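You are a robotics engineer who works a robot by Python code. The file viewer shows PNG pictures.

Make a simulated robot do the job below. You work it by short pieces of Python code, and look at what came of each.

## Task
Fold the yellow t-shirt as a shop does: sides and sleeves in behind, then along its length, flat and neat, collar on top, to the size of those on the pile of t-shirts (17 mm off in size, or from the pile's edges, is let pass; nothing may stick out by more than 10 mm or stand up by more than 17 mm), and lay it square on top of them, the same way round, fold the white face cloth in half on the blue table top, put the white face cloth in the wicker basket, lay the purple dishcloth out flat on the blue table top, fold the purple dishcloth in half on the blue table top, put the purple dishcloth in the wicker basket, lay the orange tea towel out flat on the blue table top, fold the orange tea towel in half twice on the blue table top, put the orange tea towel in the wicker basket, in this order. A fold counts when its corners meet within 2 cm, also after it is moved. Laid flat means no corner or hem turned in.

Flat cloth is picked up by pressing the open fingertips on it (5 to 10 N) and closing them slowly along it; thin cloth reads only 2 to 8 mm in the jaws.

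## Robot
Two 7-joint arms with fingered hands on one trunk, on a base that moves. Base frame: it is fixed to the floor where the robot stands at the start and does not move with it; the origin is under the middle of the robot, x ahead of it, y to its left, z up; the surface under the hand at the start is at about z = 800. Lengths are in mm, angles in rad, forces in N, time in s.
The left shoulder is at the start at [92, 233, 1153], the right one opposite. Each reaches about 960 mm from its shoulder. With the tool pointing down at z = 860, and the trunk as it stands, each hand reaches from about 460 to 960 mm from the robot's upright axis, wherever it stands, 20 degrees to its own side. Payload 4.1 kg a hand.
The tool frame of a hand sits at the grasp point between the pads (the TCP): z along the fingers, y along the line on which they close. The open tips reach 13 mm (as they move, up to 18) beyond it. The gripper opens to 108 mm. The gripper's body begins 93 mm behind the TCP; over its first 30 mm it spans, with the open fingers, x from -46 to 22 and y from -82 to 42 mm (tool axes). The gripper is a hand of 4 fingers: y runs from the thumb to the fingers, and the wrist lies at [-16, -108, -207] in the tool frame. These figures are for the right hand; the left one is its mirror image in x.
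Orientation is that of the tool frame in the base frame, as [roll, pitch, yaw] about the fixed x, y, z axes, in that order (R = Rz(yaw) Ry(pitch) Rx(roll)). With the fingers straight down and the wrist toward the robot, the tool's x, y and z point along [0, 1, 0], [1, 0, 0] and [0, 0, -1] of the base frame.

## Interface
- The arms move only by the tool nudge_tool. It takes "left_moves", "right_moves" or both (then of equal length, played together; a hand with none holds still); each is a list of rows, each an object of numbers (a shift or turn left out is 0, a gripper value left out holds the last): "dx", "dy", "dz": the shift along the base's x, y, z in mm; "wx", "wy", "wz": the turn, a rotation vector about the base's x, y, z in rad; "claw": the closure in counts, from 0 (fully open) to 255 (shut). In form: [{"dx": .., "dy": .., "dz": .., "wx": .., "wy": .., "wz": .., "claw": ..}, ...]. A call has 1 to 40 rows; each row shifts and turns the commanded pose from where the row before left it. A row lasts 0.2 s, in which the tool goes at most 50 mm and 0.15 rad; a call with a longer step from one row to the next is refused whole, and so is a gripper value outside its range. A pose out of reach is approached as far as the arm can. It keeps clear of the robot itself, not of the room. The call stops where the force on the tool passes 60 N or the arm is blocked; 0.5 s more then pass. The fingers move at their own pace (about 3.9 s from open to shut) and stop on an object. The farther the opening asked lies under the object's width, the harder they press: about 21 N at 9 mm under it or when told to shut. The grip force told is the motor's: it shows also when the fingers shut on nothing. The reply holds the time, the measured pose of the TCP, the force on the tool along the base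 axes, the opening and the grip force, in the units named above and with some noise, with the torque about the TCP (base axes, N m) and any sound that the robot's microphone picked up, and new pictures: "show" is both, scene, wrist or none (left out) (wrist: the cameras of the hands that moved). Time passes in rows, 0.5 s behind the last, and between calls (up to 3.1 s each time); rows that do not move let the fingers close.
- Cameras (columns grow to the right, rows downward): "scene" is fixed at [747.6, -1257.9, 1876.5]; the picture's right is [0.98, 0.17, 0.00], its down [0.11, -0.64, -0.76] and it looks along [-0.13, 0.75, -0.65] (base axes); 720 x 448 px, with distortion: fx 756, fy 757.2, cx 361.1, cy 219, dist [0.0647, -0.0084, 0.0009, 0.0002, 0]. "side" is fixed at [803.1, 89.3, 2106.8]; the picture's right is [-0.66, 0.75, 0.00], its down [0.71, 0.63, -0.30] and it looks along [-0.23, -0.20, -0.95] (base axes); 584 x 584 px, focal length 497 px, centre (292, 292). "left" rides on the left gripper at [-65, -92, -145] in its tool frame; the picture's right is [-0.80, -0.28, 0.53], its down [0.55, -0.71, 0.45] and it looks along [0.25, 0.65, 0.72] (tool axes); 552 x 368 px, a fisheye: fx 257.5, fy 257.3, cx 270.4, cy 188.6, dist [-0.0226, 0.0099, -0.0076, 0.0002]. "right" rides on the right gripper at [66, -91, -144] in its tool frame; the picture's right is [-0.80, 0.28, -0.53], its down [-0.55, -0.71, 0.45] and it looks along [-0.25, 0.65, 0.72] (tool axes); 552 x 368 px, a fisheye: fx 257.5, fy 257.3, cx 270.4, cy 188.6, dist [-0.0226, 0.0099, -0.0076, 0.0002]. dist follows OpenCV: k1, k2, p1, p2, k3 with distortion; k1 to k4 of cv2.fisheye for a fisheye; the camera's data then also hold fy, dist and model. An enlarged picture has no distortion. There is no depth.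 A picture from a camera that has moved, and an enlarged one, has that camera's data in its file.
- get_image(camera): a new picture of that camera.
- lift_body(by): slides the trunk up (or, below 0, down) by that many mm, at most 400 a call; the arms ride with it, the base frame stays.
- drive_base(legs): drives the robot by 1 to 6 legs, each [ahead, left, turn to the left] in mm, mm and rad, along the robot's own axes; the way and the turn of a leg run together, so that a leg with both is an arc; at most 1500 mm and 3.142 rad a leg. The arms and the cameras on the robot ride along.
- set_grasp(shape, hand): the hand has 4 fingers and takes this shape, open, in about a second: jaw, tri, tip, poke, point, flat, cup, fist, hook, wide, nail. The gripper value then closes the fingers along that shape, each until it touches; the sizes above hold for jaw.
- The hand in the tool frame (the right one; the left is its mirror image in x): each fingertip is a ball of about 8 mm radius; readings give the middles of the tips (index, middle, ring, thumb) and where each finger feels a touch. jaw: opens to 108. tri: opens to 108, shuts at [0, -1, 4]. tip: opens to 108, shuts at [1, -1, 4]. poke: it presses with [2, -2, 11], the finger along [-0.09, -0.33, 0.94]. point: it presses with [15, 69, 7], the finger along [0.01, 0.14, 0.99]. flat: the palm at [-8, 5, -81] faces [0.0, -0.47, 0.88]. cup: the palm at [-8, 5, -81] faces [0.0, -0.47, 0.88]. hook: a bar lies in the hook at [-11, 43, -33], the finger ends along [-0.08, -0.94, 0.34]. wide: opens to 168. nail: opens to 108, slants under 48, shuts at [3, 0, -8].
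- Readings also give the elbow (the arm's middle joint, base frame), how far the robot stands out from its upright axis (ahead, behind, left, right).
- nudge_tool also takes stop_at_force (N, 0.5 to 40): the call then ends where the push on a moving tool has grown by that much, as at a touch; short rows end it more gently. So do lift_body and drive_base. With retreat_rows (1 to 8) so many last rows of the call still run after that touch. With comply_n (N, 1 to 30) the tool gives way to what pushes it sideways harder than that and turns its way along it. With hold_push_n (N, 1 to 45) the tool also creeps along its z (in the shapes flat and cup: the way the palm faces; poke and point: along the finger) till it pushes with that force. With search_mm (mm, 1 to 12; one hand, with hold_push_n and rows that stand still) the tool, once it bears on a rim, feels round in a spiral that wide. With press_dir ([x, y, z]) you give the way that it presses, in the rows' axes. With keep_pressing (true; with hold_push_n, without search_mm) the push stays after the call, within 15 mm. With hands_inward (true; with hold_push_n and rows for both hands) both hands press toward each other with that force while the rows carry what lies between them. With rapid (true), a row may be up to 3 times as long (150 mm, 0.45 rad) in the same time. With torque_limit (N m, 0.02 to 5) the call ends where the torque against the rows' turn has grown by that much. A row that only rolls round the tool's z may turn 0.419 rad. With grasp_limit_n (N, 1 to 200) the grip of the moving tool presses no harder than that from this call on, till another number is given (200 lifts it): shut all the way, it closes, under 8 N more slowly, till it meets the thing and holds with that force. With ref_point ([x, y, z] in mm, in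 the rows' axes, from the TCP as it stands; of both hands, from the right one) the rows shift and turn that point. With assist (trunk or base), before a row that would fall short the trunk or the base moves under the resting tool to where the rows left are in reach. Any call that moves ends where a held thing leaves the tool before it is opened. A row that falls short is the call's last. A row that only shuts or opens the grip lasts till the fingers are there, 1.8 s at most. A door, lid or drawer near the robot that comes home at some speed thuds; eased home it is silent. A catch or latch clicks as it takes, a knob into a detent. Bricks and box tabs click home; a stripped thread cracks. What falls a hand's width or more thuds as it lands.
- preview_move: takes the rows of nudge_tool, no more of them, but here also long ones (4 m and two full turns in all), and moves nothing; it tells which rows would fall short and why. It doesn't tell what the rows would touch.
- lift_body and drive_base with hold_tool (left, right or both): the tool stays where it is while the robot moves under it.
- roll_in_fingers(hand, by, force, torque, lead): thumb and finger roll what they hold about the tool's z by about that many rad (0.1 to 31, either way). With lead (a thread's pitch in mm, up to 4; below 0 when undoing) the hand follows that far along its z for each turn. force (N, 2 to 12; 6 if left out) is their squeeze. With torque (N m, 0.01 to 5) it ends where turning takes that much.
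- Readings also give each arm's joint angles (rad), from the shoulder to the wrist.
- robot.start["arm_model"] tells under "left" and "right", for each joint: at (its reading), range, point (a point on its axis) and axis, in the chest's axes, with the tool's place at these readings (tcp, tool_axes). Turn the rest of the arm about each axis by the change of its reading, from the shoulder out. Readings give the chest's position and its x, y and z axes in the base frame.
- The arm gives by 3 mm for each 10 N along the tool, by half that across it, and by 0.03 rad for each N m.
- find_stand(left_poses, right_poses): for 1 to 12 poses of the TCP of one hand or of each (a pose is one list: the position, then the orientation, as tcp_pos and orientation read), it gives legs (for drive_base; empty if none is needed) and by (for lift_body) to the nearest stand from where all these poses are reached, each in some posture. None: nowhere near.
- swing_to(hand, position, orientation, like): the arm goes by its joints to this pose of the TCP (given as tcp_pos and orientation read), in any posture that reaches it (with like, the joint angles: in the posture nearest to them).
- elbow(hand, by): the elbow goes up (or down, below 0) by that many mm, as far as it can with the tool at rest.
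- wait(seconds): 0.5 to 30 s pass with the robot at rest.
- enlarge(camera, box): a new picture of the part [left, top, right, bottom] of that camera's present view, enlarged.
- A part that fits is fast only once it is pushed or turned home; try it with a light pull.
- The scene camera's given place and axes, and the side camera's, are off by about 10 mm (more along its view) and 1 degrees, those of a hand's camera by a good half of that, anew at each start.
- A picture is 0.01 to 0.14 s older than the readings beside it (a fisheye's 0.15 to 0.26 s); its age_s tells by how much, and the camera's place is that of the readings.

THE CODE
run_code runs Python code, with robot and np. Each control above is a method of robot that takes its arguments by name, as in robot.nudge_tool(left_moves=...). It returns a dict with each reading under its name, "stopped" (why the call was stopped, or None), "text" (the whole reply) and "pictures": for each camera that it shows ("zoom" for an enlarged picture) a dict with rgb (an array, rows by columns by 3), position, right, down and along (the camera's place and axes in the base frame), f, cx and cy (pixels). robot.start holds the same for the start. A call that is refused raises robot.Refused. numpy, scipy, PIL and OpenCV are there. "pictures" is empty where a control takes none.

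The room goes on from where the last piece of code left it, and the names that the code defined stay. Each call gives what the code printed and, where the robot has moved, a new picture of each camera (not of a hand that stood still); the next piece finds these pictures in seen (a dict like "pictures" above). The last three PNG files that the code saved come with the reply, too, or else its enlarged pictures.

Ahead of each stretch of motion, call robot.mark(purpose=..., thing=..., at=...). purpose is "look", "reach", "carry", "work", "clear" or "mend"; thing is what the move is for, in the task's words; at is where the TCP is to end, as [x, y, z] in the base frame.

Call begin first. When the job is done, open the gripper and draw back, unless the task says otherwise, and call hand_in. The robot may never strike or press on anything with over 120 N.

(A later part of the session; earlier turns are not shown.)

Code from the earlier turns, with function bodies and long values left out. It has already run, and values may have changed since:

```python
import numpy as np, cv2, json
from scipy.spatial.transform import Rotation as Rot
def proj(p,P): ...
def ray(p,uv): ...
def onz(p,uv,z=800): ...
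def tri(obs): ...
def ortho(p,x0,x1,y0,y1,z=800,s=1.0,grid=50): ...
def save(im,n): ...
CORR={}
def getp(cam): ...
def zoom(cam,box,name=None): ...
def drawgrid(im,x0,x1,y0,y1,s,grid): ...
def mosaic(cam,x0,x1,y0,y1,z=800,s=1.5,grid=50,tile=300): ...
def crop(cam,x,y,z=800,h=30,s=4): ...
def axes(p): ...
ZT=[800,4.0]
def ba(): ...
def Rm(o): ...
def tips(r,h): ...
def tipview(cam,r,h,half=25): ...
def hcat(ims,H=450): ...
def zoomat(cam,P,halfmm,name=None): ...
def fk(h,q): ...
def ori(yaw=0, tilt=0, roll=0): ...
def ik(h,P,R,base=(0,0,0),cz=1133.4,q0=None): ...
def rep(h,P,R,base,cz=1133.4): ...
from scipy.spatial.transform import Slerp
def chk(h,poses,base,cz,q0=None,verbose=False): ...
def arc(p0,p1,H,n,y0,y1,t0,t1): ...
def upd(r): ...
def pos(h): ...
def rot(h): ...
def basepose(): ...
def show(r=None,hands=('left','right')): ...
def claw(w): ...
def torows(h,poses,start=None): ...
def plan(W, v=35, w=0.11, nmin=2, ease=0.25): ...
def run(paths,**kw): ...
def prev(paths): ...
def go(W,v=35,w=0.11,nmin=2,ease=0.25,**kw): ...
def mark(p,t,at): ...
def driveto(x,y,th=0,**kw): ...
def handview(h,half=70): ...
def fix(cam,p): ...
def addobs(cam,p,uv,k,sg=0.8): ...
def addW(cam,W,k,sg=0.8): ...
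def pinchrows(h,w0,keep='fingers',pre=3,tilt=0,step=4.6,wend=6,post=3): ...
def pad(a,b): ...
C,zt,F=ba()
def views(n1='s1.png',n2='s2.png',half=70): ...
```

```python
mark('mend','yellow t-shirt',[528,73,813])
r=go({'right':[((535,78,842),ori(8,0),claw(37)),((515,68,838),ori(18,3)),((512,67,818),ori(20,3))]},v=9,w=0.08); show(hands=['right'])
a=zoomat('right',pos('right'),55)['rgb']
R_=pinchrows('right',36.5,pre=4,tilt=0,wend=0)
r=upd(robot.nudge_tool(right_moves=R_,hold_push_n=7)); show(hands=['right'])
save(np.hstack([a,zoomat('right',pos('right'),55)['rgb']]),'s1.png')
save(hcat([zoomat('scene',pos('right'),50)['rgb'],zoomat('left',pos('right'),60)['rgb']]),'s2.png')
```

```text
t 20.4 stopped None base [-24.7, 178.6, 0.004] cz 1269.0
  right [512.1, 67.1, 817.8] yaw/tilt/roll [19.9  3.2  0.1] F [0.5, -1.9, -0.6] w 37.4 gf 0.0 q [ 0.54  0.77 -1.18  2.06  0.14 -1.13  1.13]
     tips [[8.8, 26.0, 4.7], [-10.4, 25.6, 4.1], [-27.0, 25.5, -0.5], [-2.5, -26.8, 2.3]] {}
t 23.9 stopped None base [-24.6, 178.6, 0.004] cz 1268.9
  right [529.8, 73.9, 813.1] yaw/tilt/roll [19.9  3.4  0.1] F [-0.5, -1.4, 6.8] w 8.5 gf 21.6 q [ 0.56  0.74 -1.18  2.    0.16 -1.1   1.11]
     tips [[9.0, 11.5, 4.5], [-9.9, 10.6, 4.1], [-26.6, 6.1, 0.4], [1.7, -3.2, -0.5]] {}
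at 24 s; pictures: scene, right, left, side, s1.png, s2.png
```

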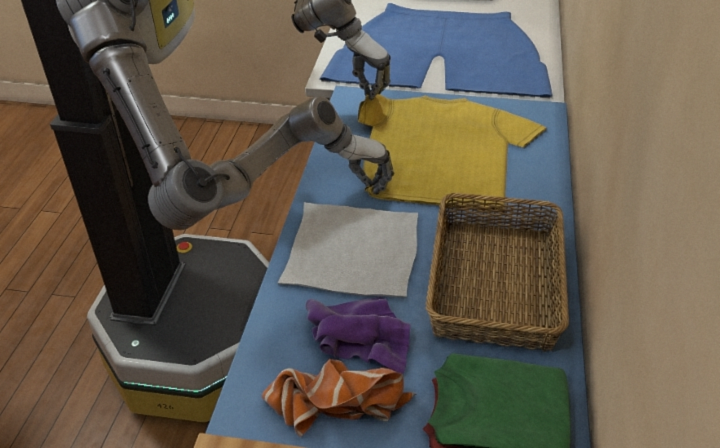

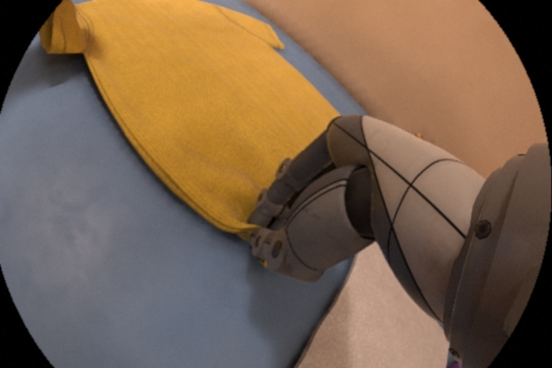

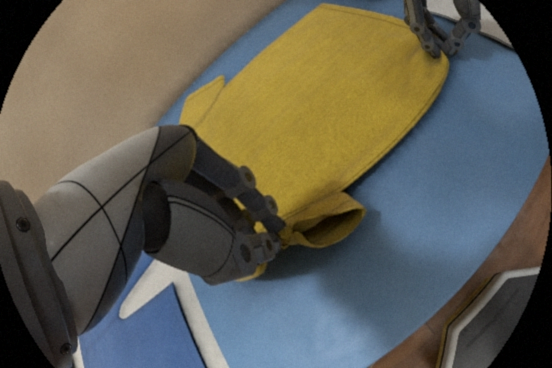

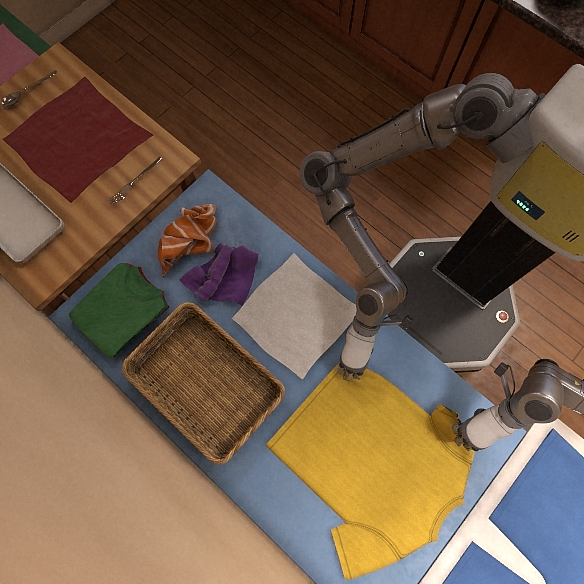

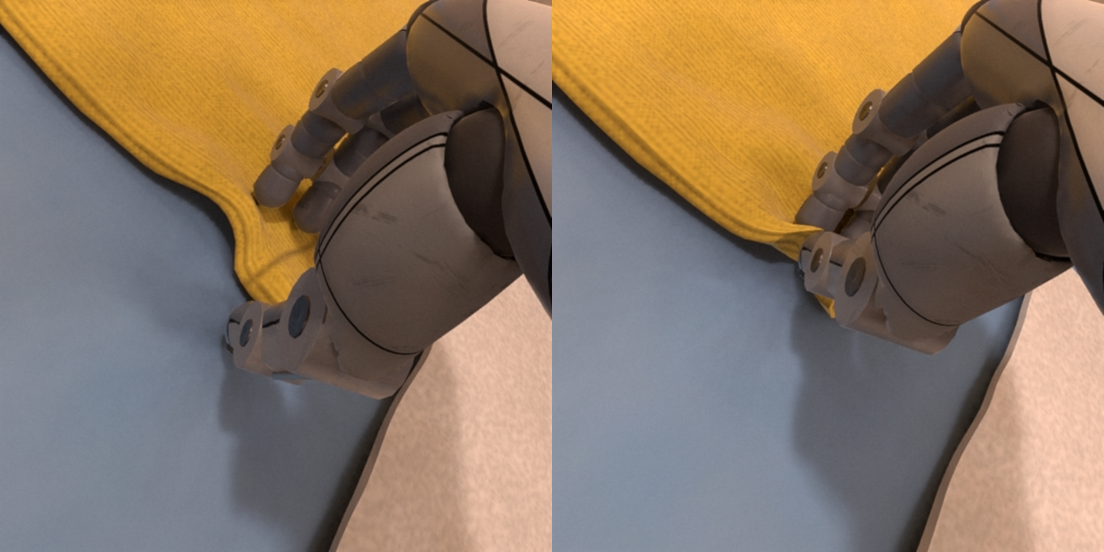

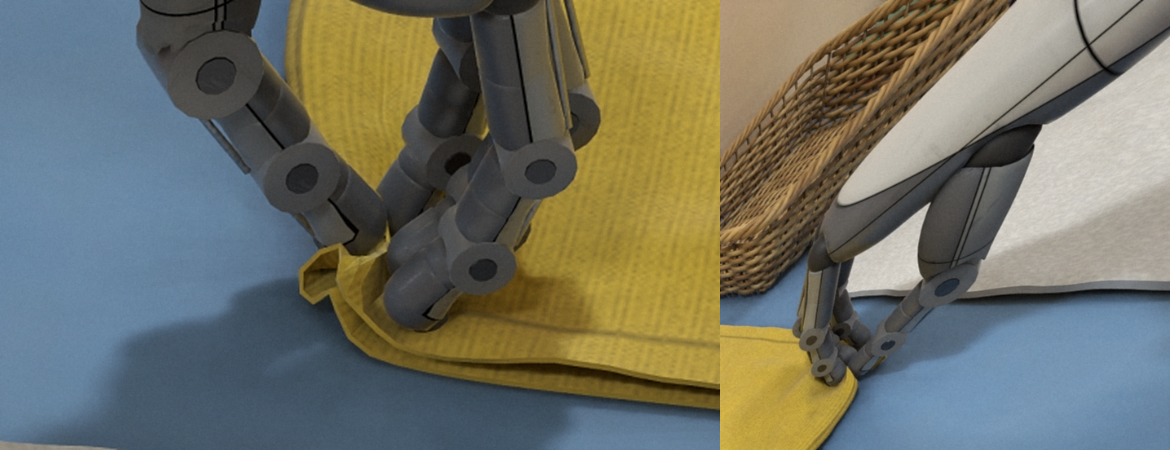

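```python
mark('work','yellow t-shirt',[682,365,830])
W={'left':[((505,364,900),ori(-10,-8)),((570,365,915),ori(-6,-17)),((635,365,888),ori(-3,-27)),((680,365,836),ori(0,-35))],
   'right':[((537,74,832),ori(16,-3)),((565,74,850),ori(9,-15)),((590,74,843),ori(3,-26)),((604,74,828),ori(0,-35))]}
r=go(W,v=16,w=0.08); show()
views(half=80); save(mosaic('side',480,940,10,510,z=805,s=1.8),'s3.png')
```

```text
t 28.6 stopped None base [-24.7, 178.6, 0.004] cz 1268.0
  left [680.7, 364.3, 836.2] yaw/tilt/roll [  0.1 -35.    0.1] F [-1.9, 1.1, 0.2] w 0.3 gf 21.6 q [ 1.1   0.54 -1.18  1.08  1.24 -1.34  0.73]
     tips [[-10.8, 10.2, 4.9], [11.5, 7.1, 4.1], [27.6, 3.3, 0.4], [-1.4, -2.3, 1.4]] {}
  right [603.7, 73.5, 825.2] yaw/tilt/roll [  0.6 -35.2   0.2] F [-0.2, -1.4, -0.1] w 0.0 gf 21.0 q [ 0.93  0.51 -1.05  1.43  1.02 -1.51  0.99]
     tips [[13.1, 10.6, 4.5], [-10.9, 1.1, 0.9], [-27.2, 2.0, 1.2], [2.9, 1.4, 0.1]] {}
at 29 s; pictures: scene, right, left, side, s1.png, s2.png, s3.png
```

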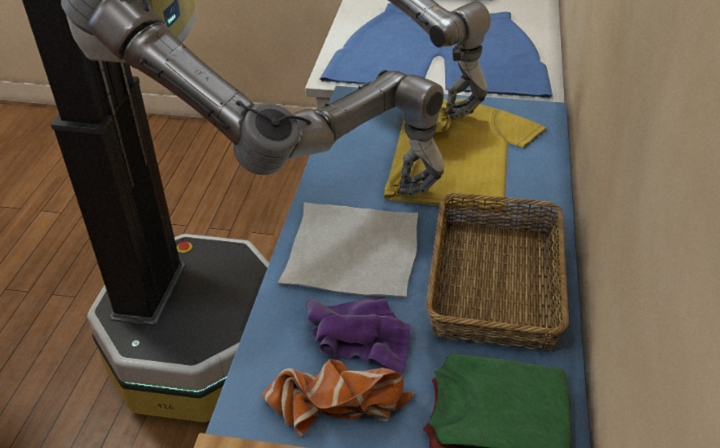

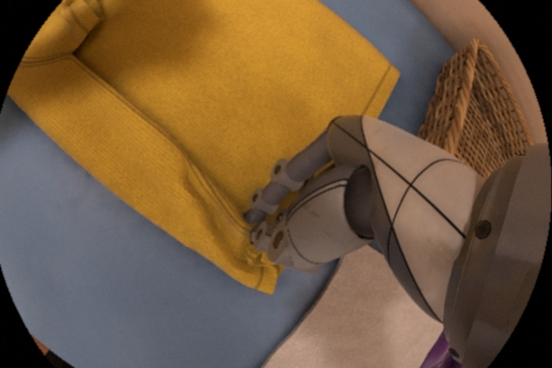

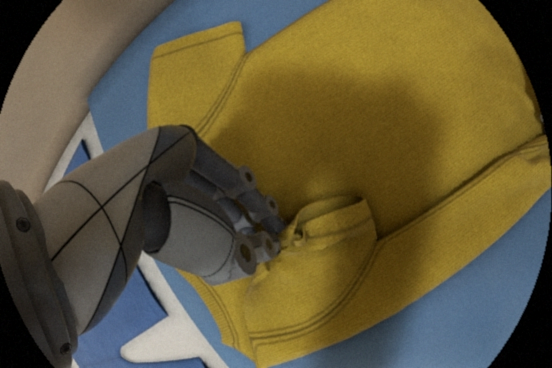

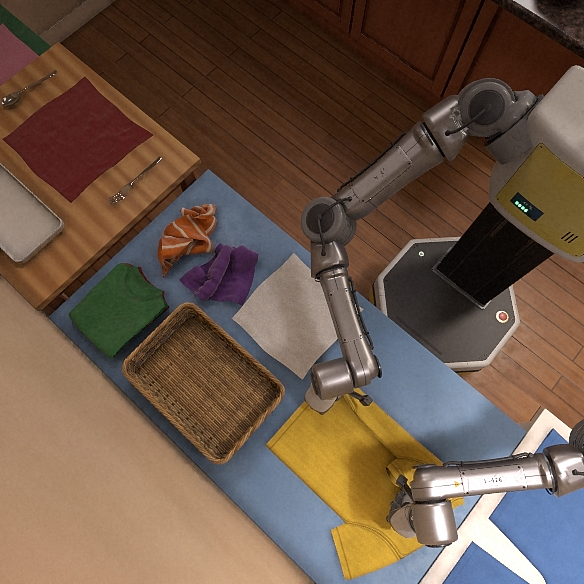

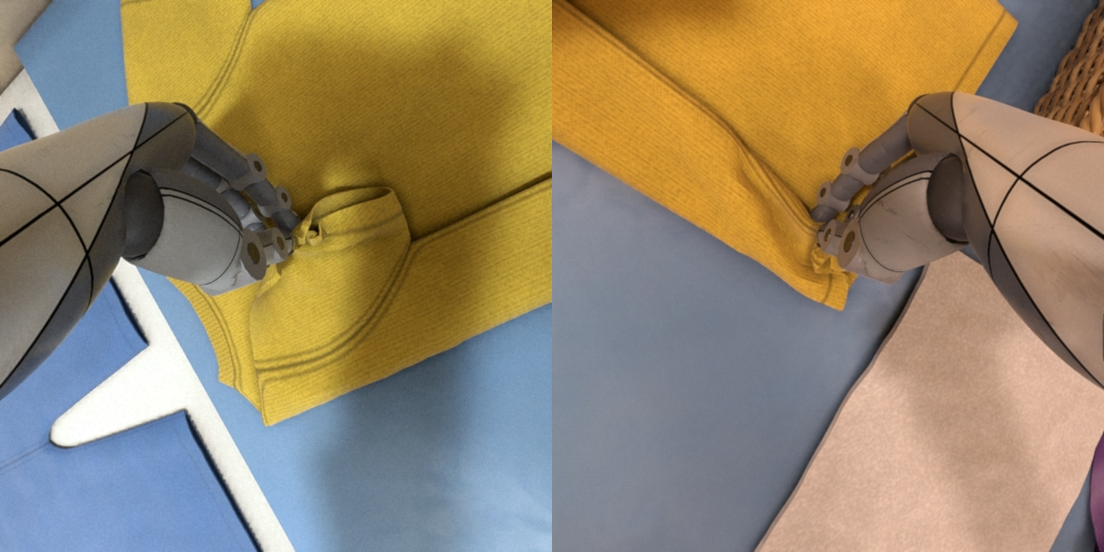

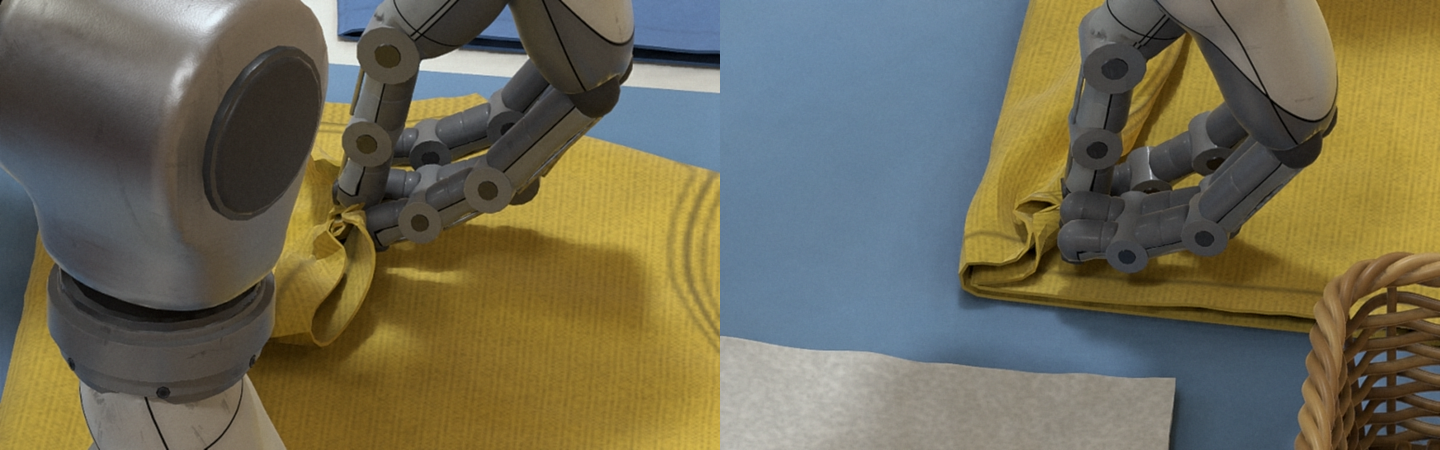

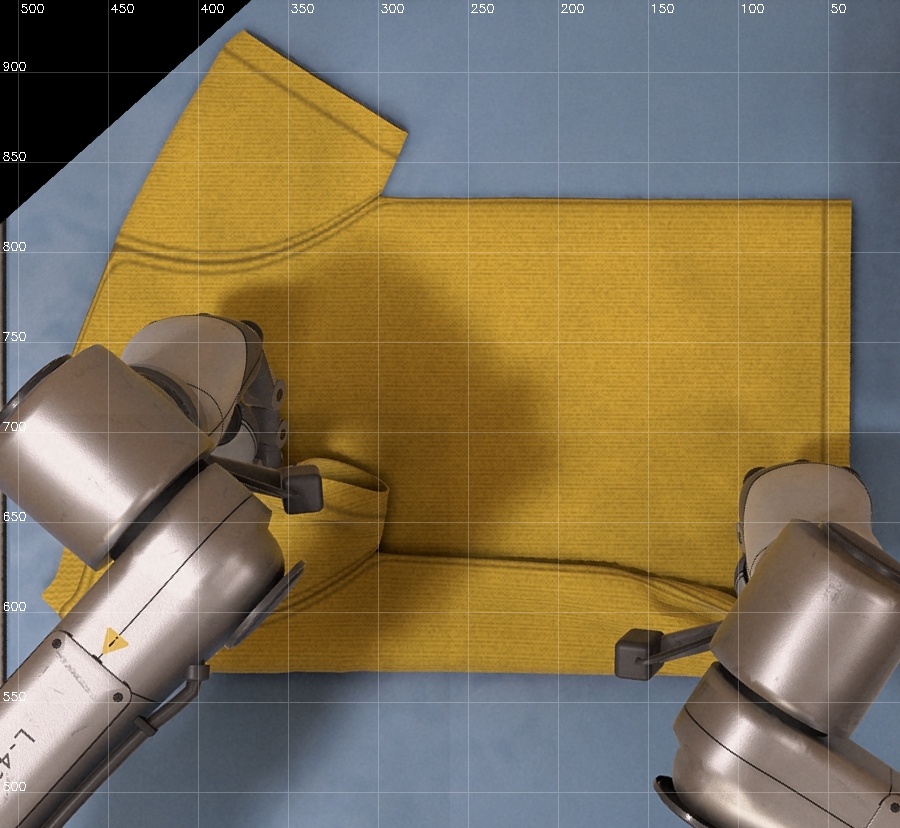

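```python
mark('work','yellow t-shirt',[697,365,824])
r=go({'left':[((697,365,824),ori(0,-35))],'right':[((620,73,824),ori(0,-35))]},v=7); show()
views(half=70); save(np.hstack([mosaic('left',540,760,260,500,z=806,s=2.6,grid=20),mosaic('right',540,760,10,250,z=806,s=2.6,grid=20)]),'s3.png')
```

```text
t 30.7 stopped None base [-24.7, 178.6, 0.004] cz 1268.0
  left [696.2, 365.1, 823.6] yaw/tilt/roll [  0.1 -35.    0.1] F [-1.7, 0.2, -0.1] w 0.0 gf 21.6 q [ 1.12  0.47 -1.18  0.92  1.25 -1.31  0.65]
     tips [[-10.8, 10.2, 4.9], [9.9, 6.8, 4.5], [26.8, 2.2, -0.1], [-1.9, 0.0, 1.5]] {}
  right [620.3, 72.7, 824.0] yaw/tilt/roll [  0.  -35.2   0.2] F [-1.1, -1.6, 1.4] w 0.0 gf 20.9 q [ 0.96  0.48 -1.04  1.35  1.03 -1.49  0.96]
     tips [[13.1, 10.6, 4.5], [-10.9, 1.1, 0.9], [-27.2, 2.0, 1.2], [2.9, 1.4, 0.1]] {}
at 31 s; pictures: scene, right, left, side, s1.png, s2.png, s3.png
```

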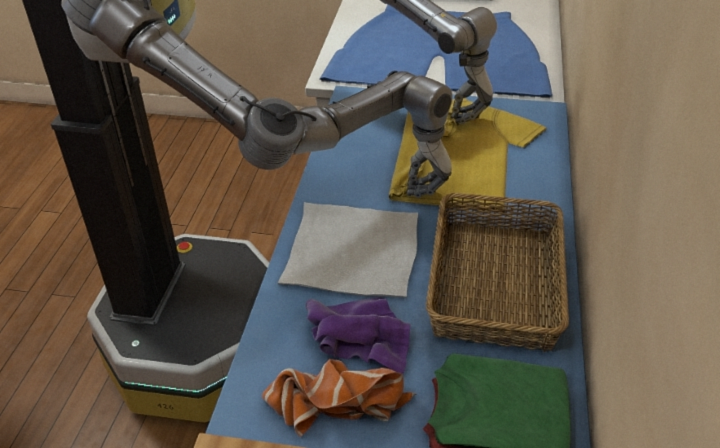

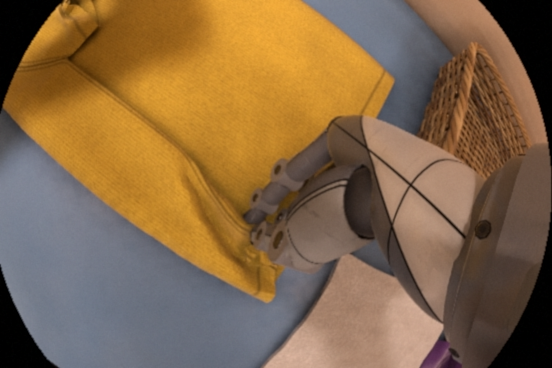

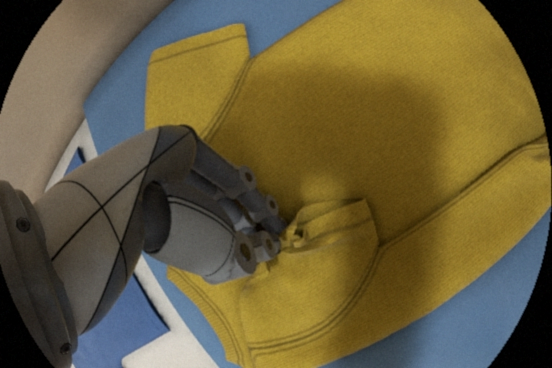

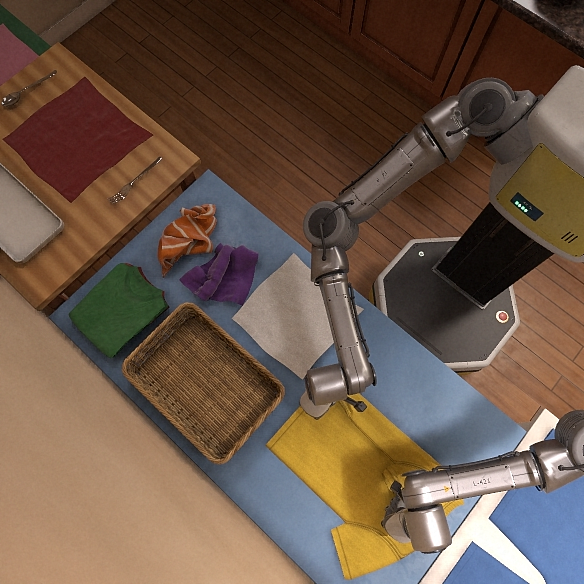

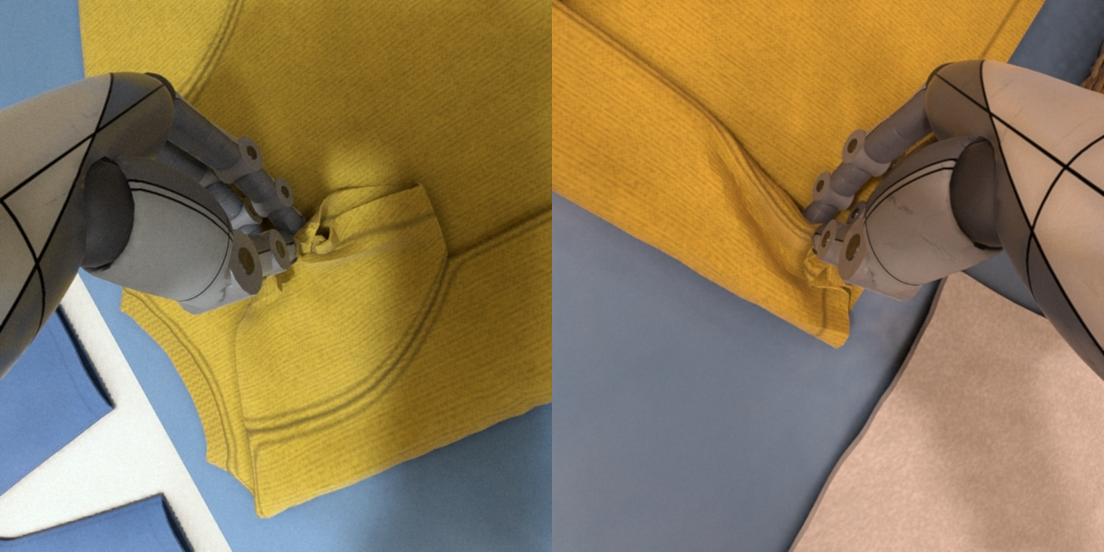

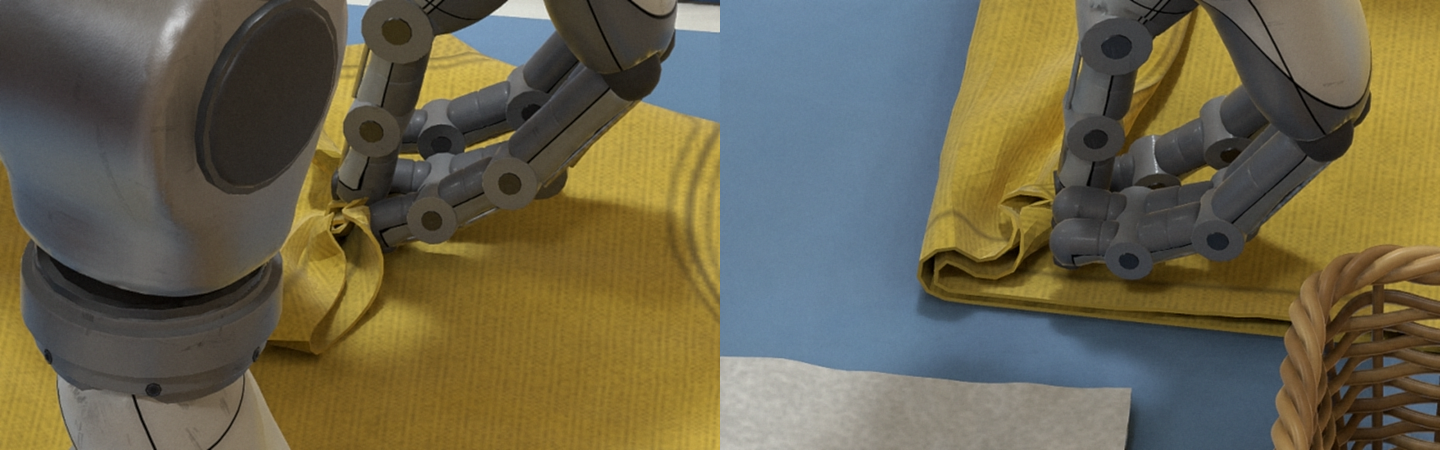

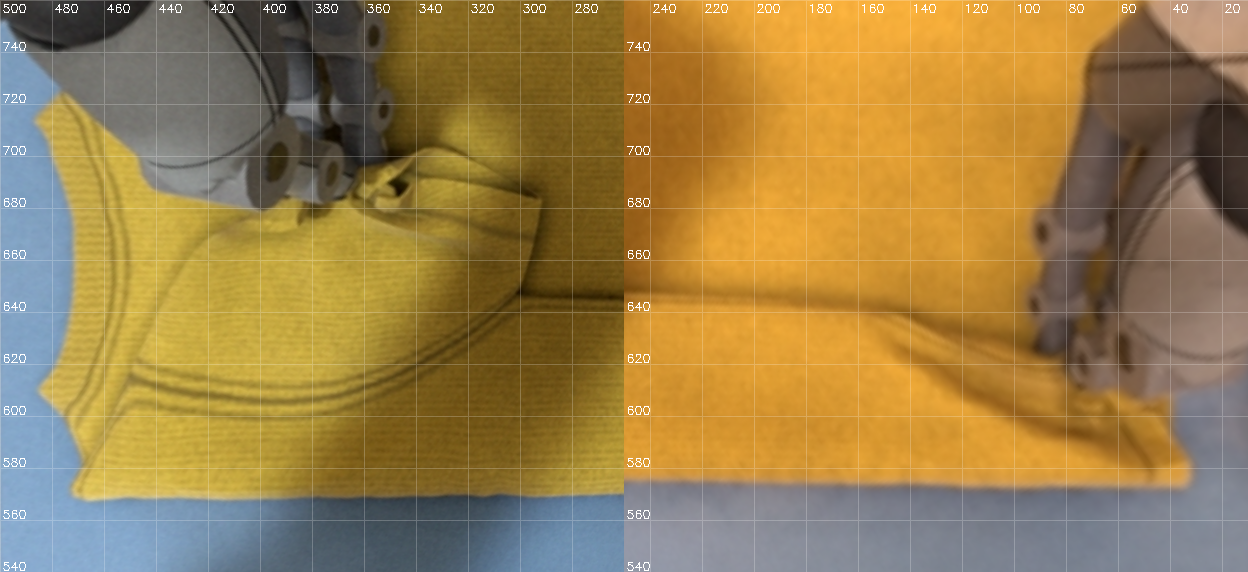

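```python
mark('clear','yellow t-shirt',[700,365,836])
W={h:[(pos(h)-rot(h)[:,1]*6+[4,0,1],rot(h),claw(14)),(pos(h)-rot(h)[:,1]*13+[10,0,2],rot(h),claw(26))] for h in('left','right')}
r=go(W,v=3); show()
views(half=70)
```

```text
t 32.2 stopped None base [-24.7, 178.6, 0.004] cz 1268.0
  left [695.3, 365.4, 832.9] yaw/tilt/roll [ -0.  -35.    0.1] F [-1.4, 0.2, -0.8] w 26.2 gf 0.1 q [ 1.12  0.49 -1.18  0.96  1.25 -1.33  0.66]
     tips [[-8.3, 20.5, 4.8], [9.8, 21.1, 4.1], [26.4, 22.3, 0.3], [1.2, -20.3, 3.7]] {}
  right [620.0, 72.2, 833.5] yaw/tilt/roll [  0.  -35.2   0.2] F [0.4, -0.8, -0.5] w 23.1 gf 0.2 q [ 0.96  0.49 -1.04  1.37  1.04 -1.51  0.96]
     tips [[8.4, 20.8, 4.2], [-10.2, 20.9, 4.4], [-27.6, 20.8, 0.1], [-1.8, -20.9, 3.4]] {}
at 32 s; pictures: scene, right, left, side, s1.png, s2.png
```

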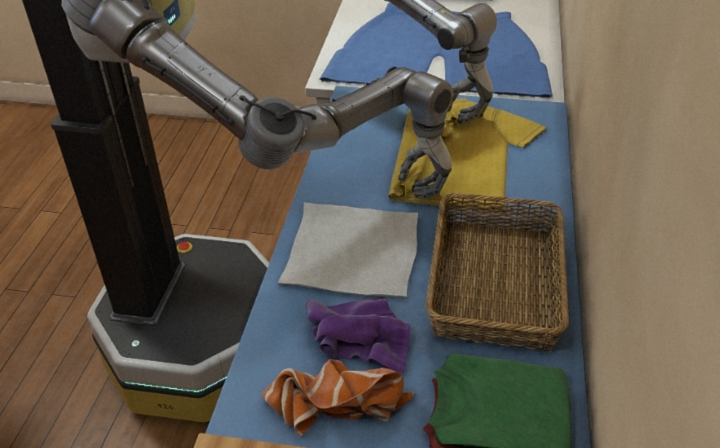

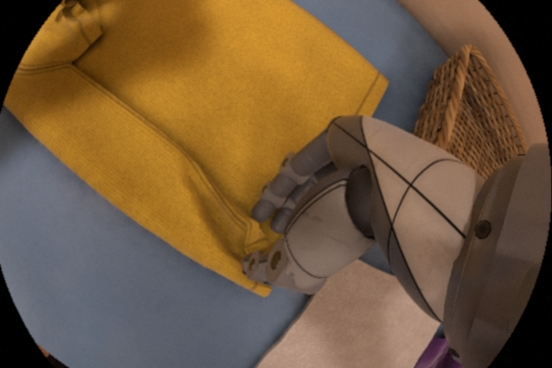

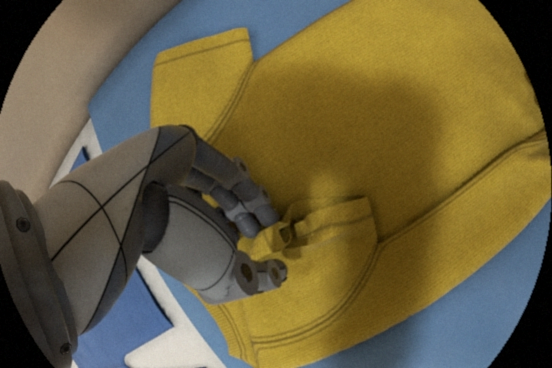

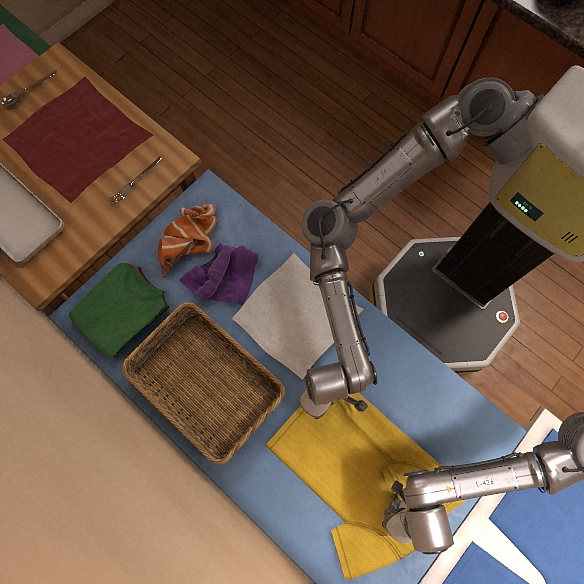

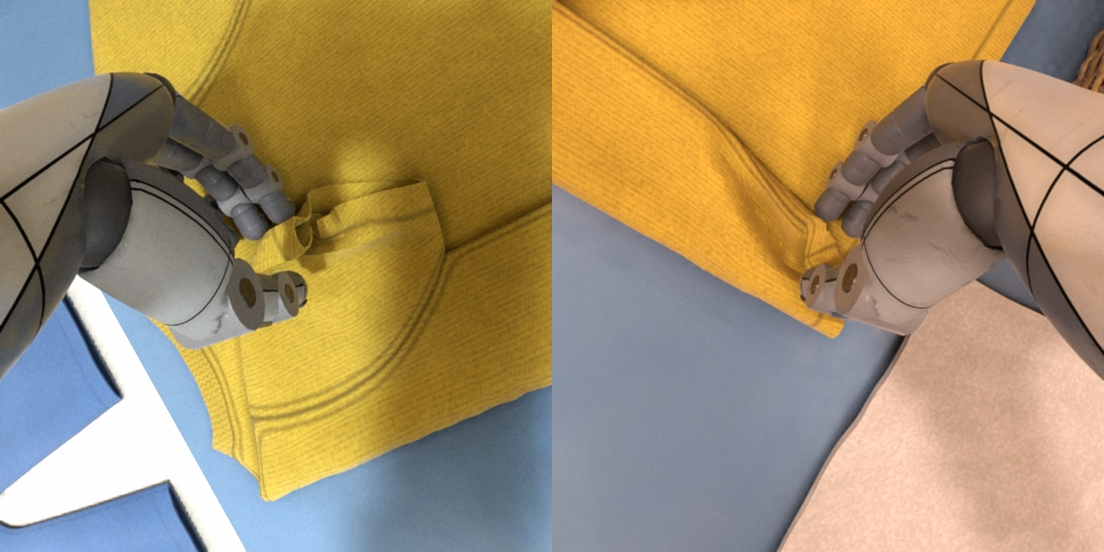

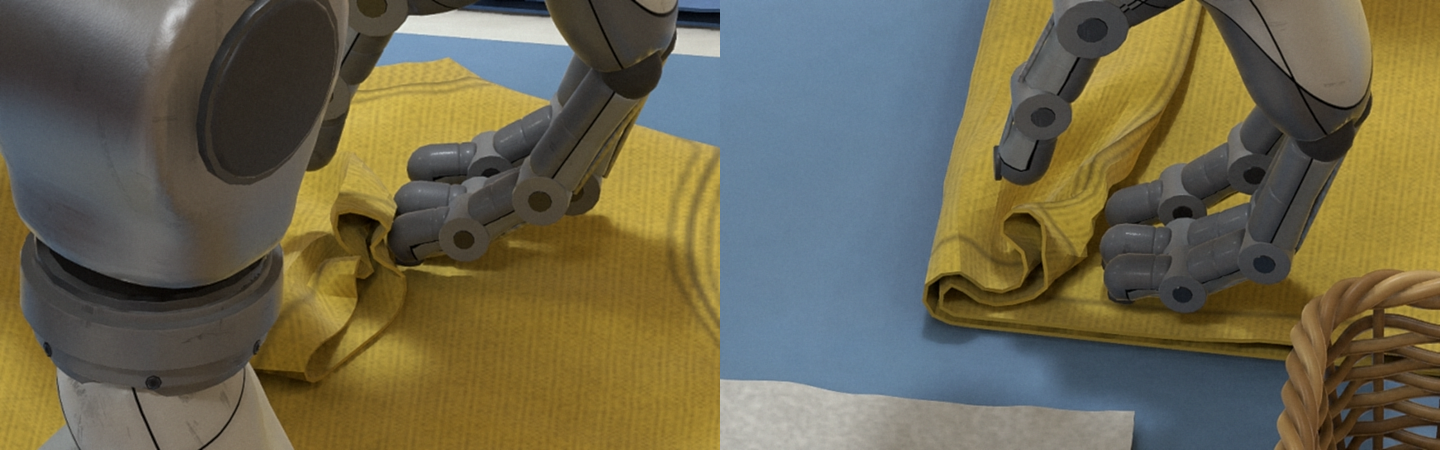

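```python
mark('work','yellow t-shirt',[655,370,820])
W={'left':[((700,366,856),ori(0,-26),claw(8)),((660,368,858),ori(0,-10)),((642,368,840),ori(0,2)),((654,368,822),ori(0,5))],
   'right':[((622,70,856),ori(0,-26),claw(8)),((588,64,858),ori(0,-10)),((576,61,840),ori(0,2)),((593,61,823),ori(0,5))]}
r=go(W,v=14,w=0.1); show()
a=hcat([zoomat('scene',pos(h),70)['rgb'] for h in('left','right')])
r=upd(robot.nudge_tool(left_moves=[{'dz':0}]*4,right_moves=[{'dz':0}]*4,hold_push_n=3)); show()
save(a,'s3.png'); views()
```

```text
t 35.6 stopped None base [-24.7, 178.6, 0.004] cz 1268.9
  left [654.1, 368.0, 822.1] yaw/tilt/roll [-0.1  4.8 -0.1] F [-1.1, 1.0, 0.3] w 7.1 gf 0.2 q [ 0.76  0.78 -1.23  1.7   0.26 -1.04  1.37]
     tips [[-8.1, 12.2, 5.3], [10.3, 11.4, 4.2], [27.9, 11.3, 0.1], [-0.6, -12.0, 3.1]] {}
  right [592.2, 61.2, 823.0] yaw/tilt/roll [-0.4  5.  -0.1] F [-0.1, 0.2, 0.2] w 8.5 gf 0.1 q [ 0.65  0.65 -1.18  1.85  0.12 -1.29  1.4 ]
     tips [[8.1, 11.2, 3.6], [-9.9, 12.7, 4.0], [-28.2, 11.7, 0.0], [0.1, -12.9, 2.7]] {}
t 36.8 stopped None base [-24.7, 178.6, 0.004] cz 1268.9
  left [654.1, 367.7, 818.1] yaw/tilt/roll [-0.1  4.8 -0.1] F [-0.7, 1.1, 1.5] w 7.1 gf 0.0 q [ 0.76  0.78 -1.23  1.69  0.25 -1.03  1.38]
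     tips [[-8.1, 12.2, 5.3], [10.3, 11.4, 4.2], [27.9, 11.3, 0.1], [-0.6, -12.0, 3.1]] {}
  right [592.6, 61.6, 819.8] yaw/tilt/roll [-0.4  5.   0. ] F [0.0, 0.1, 1.5] w 8.5 gf 0.1 q [ 0.65  0.65 -1.18  1.84  0.11 -1.28  1.4 ]
     tips [[8.1, 11.2, 3.6], [-9.9, 12.7, 4.0], [-28.2, 11.7, 0.0], [0.1, -12.9, 2.7]] {}
at 37 s; pictures: scene, right, left, side, s3.png, s1.png, s2.png
```

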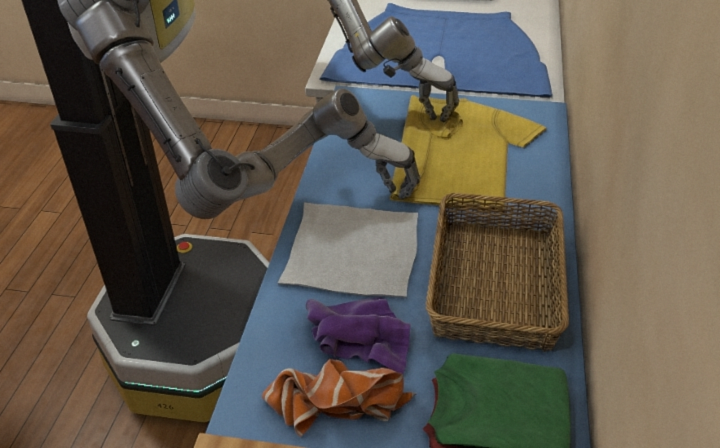

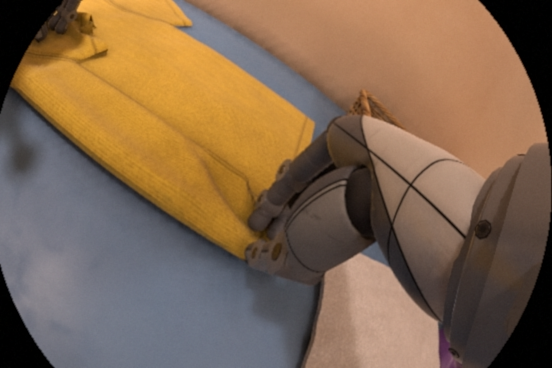

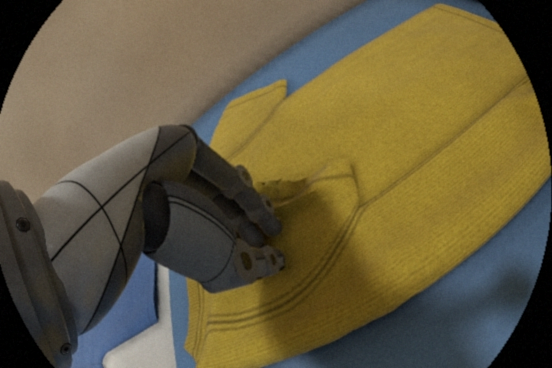

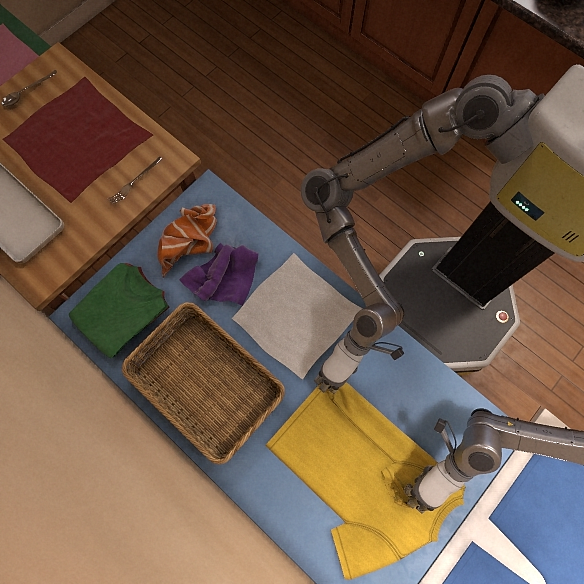

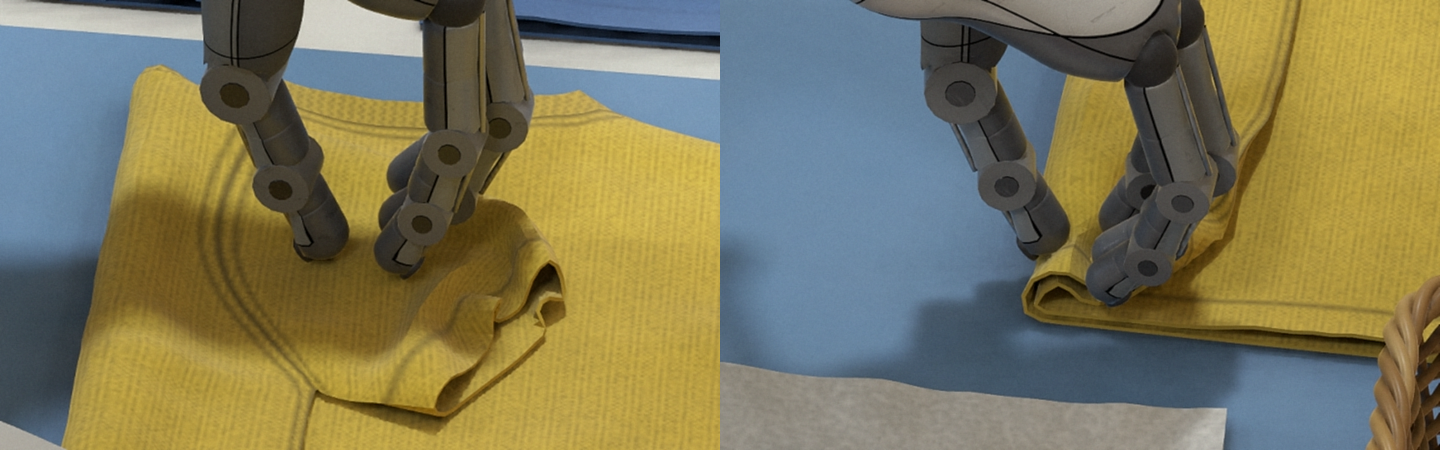

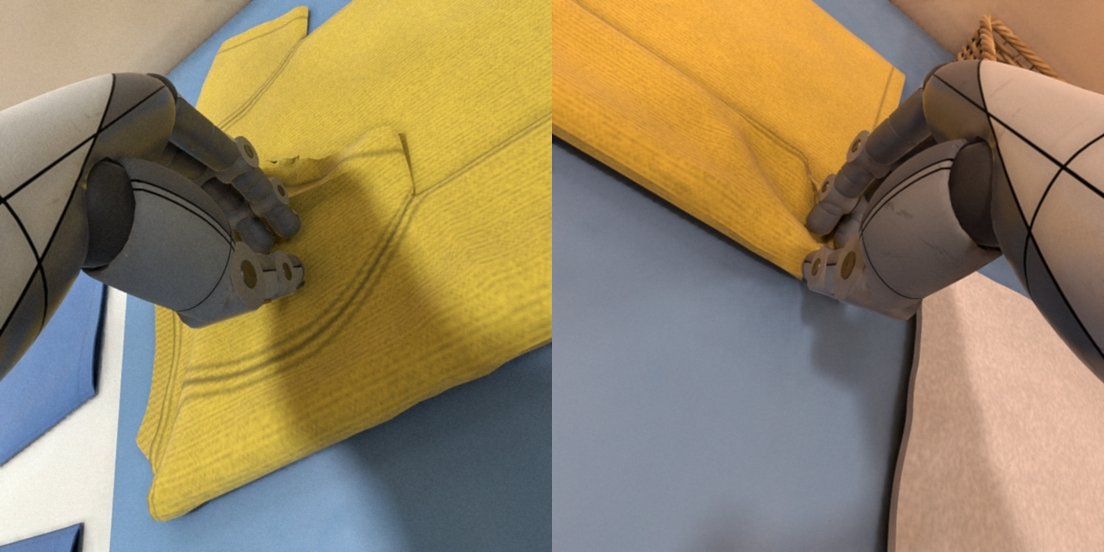

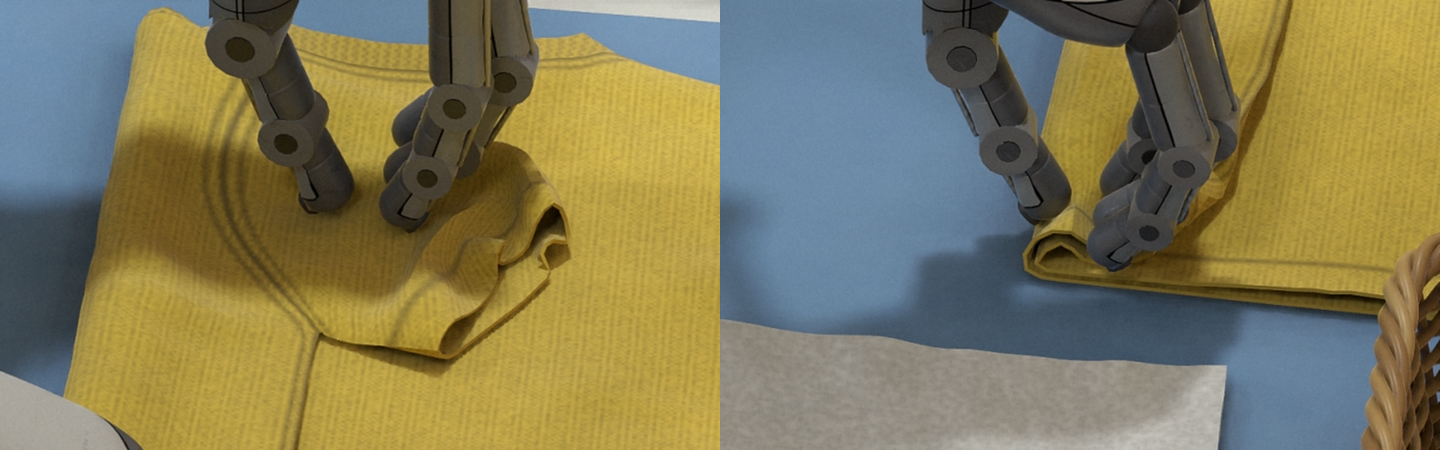

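```python
def spread(T,yaw,ws,dh=4.,pin='thumb'):
    # poses that keep the pinning tip's middle at T while the opening runs through ws; the other tips stay dh higher
    out=[]
    for w in ws:
        g=w+16.5
        if pin=='thumb': t=np.degrees(np.arcsin((dh+1.3)/g)); R=ori(yaw,t); P=np.array(T)-R@[0,-g/2,3.0]
        else: t=-np.degrees(np.arcsin((dh-1.3)/g)); R=ori(yaw,t); P=np.array(T)-R@[0,g/2,4.3]
        out.append((P,R,claw(w)))
    return out
mark('work','yellow t-shirt',[690,368,818])
wl=[8,8,8]+list(np.linspace(13,80,14)); wr=[8,8,8]+list(np.linspace(11.5,56,14))
pl=spread((642,368,812.5),0,wl); pr=spread((583,60,812.5),0,wr)
for p_,h in((pl,'left'),(pr,'right')):
    for i,f in((0,.35),(1,.7)):
        p_[i]=(pos(h)+(p_[2][0]-pos(h))*f,Slerp([0,1],Rot.from_matrix([rot(h),p_[2][1]]))(f).as_matrix(),p_[2][2])
r=run({'left':pl,'right':pr}); show(); views()
```

```text
t 40.7 stopped None base [-24.7, 178.6, 0.004] cz 1268.5
  left [690.2, 367.9, 818.1] yaw/tilt/roll [ 0.   3.4 -0. ] F [-1.3, -1.3, 0.0] w 82.3 gf 0.0 q [ 0.82  0.73 -1.23  1.56  0.35 -0.98  1.31]
     tips [[-8.7, 47.0, 4.3], [9.2, 47.6, 4.4], [27.7, 47.7, 0.2], [5.8, -49.7, 3.3]] {}
  right [619.2, 60.0, 817.9] yaw/tilt/roll [ 0.   4.  -0.1] F [-0.3, -1.7, -0.3] w 55.4 gf 0.0 q [ 0.7   0.64 -1.18  1.76  0.18 -1.23  1.37]
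     tips [[8.6, 35.2, 4.3], [-10.2, 36.0, 3.8], [-28.2, 35.8, -0.1], [-3.0, -36.1, 3.0]] {}
at 41 s; pictures: scene, right, left, side, s1.png, s2.png
```

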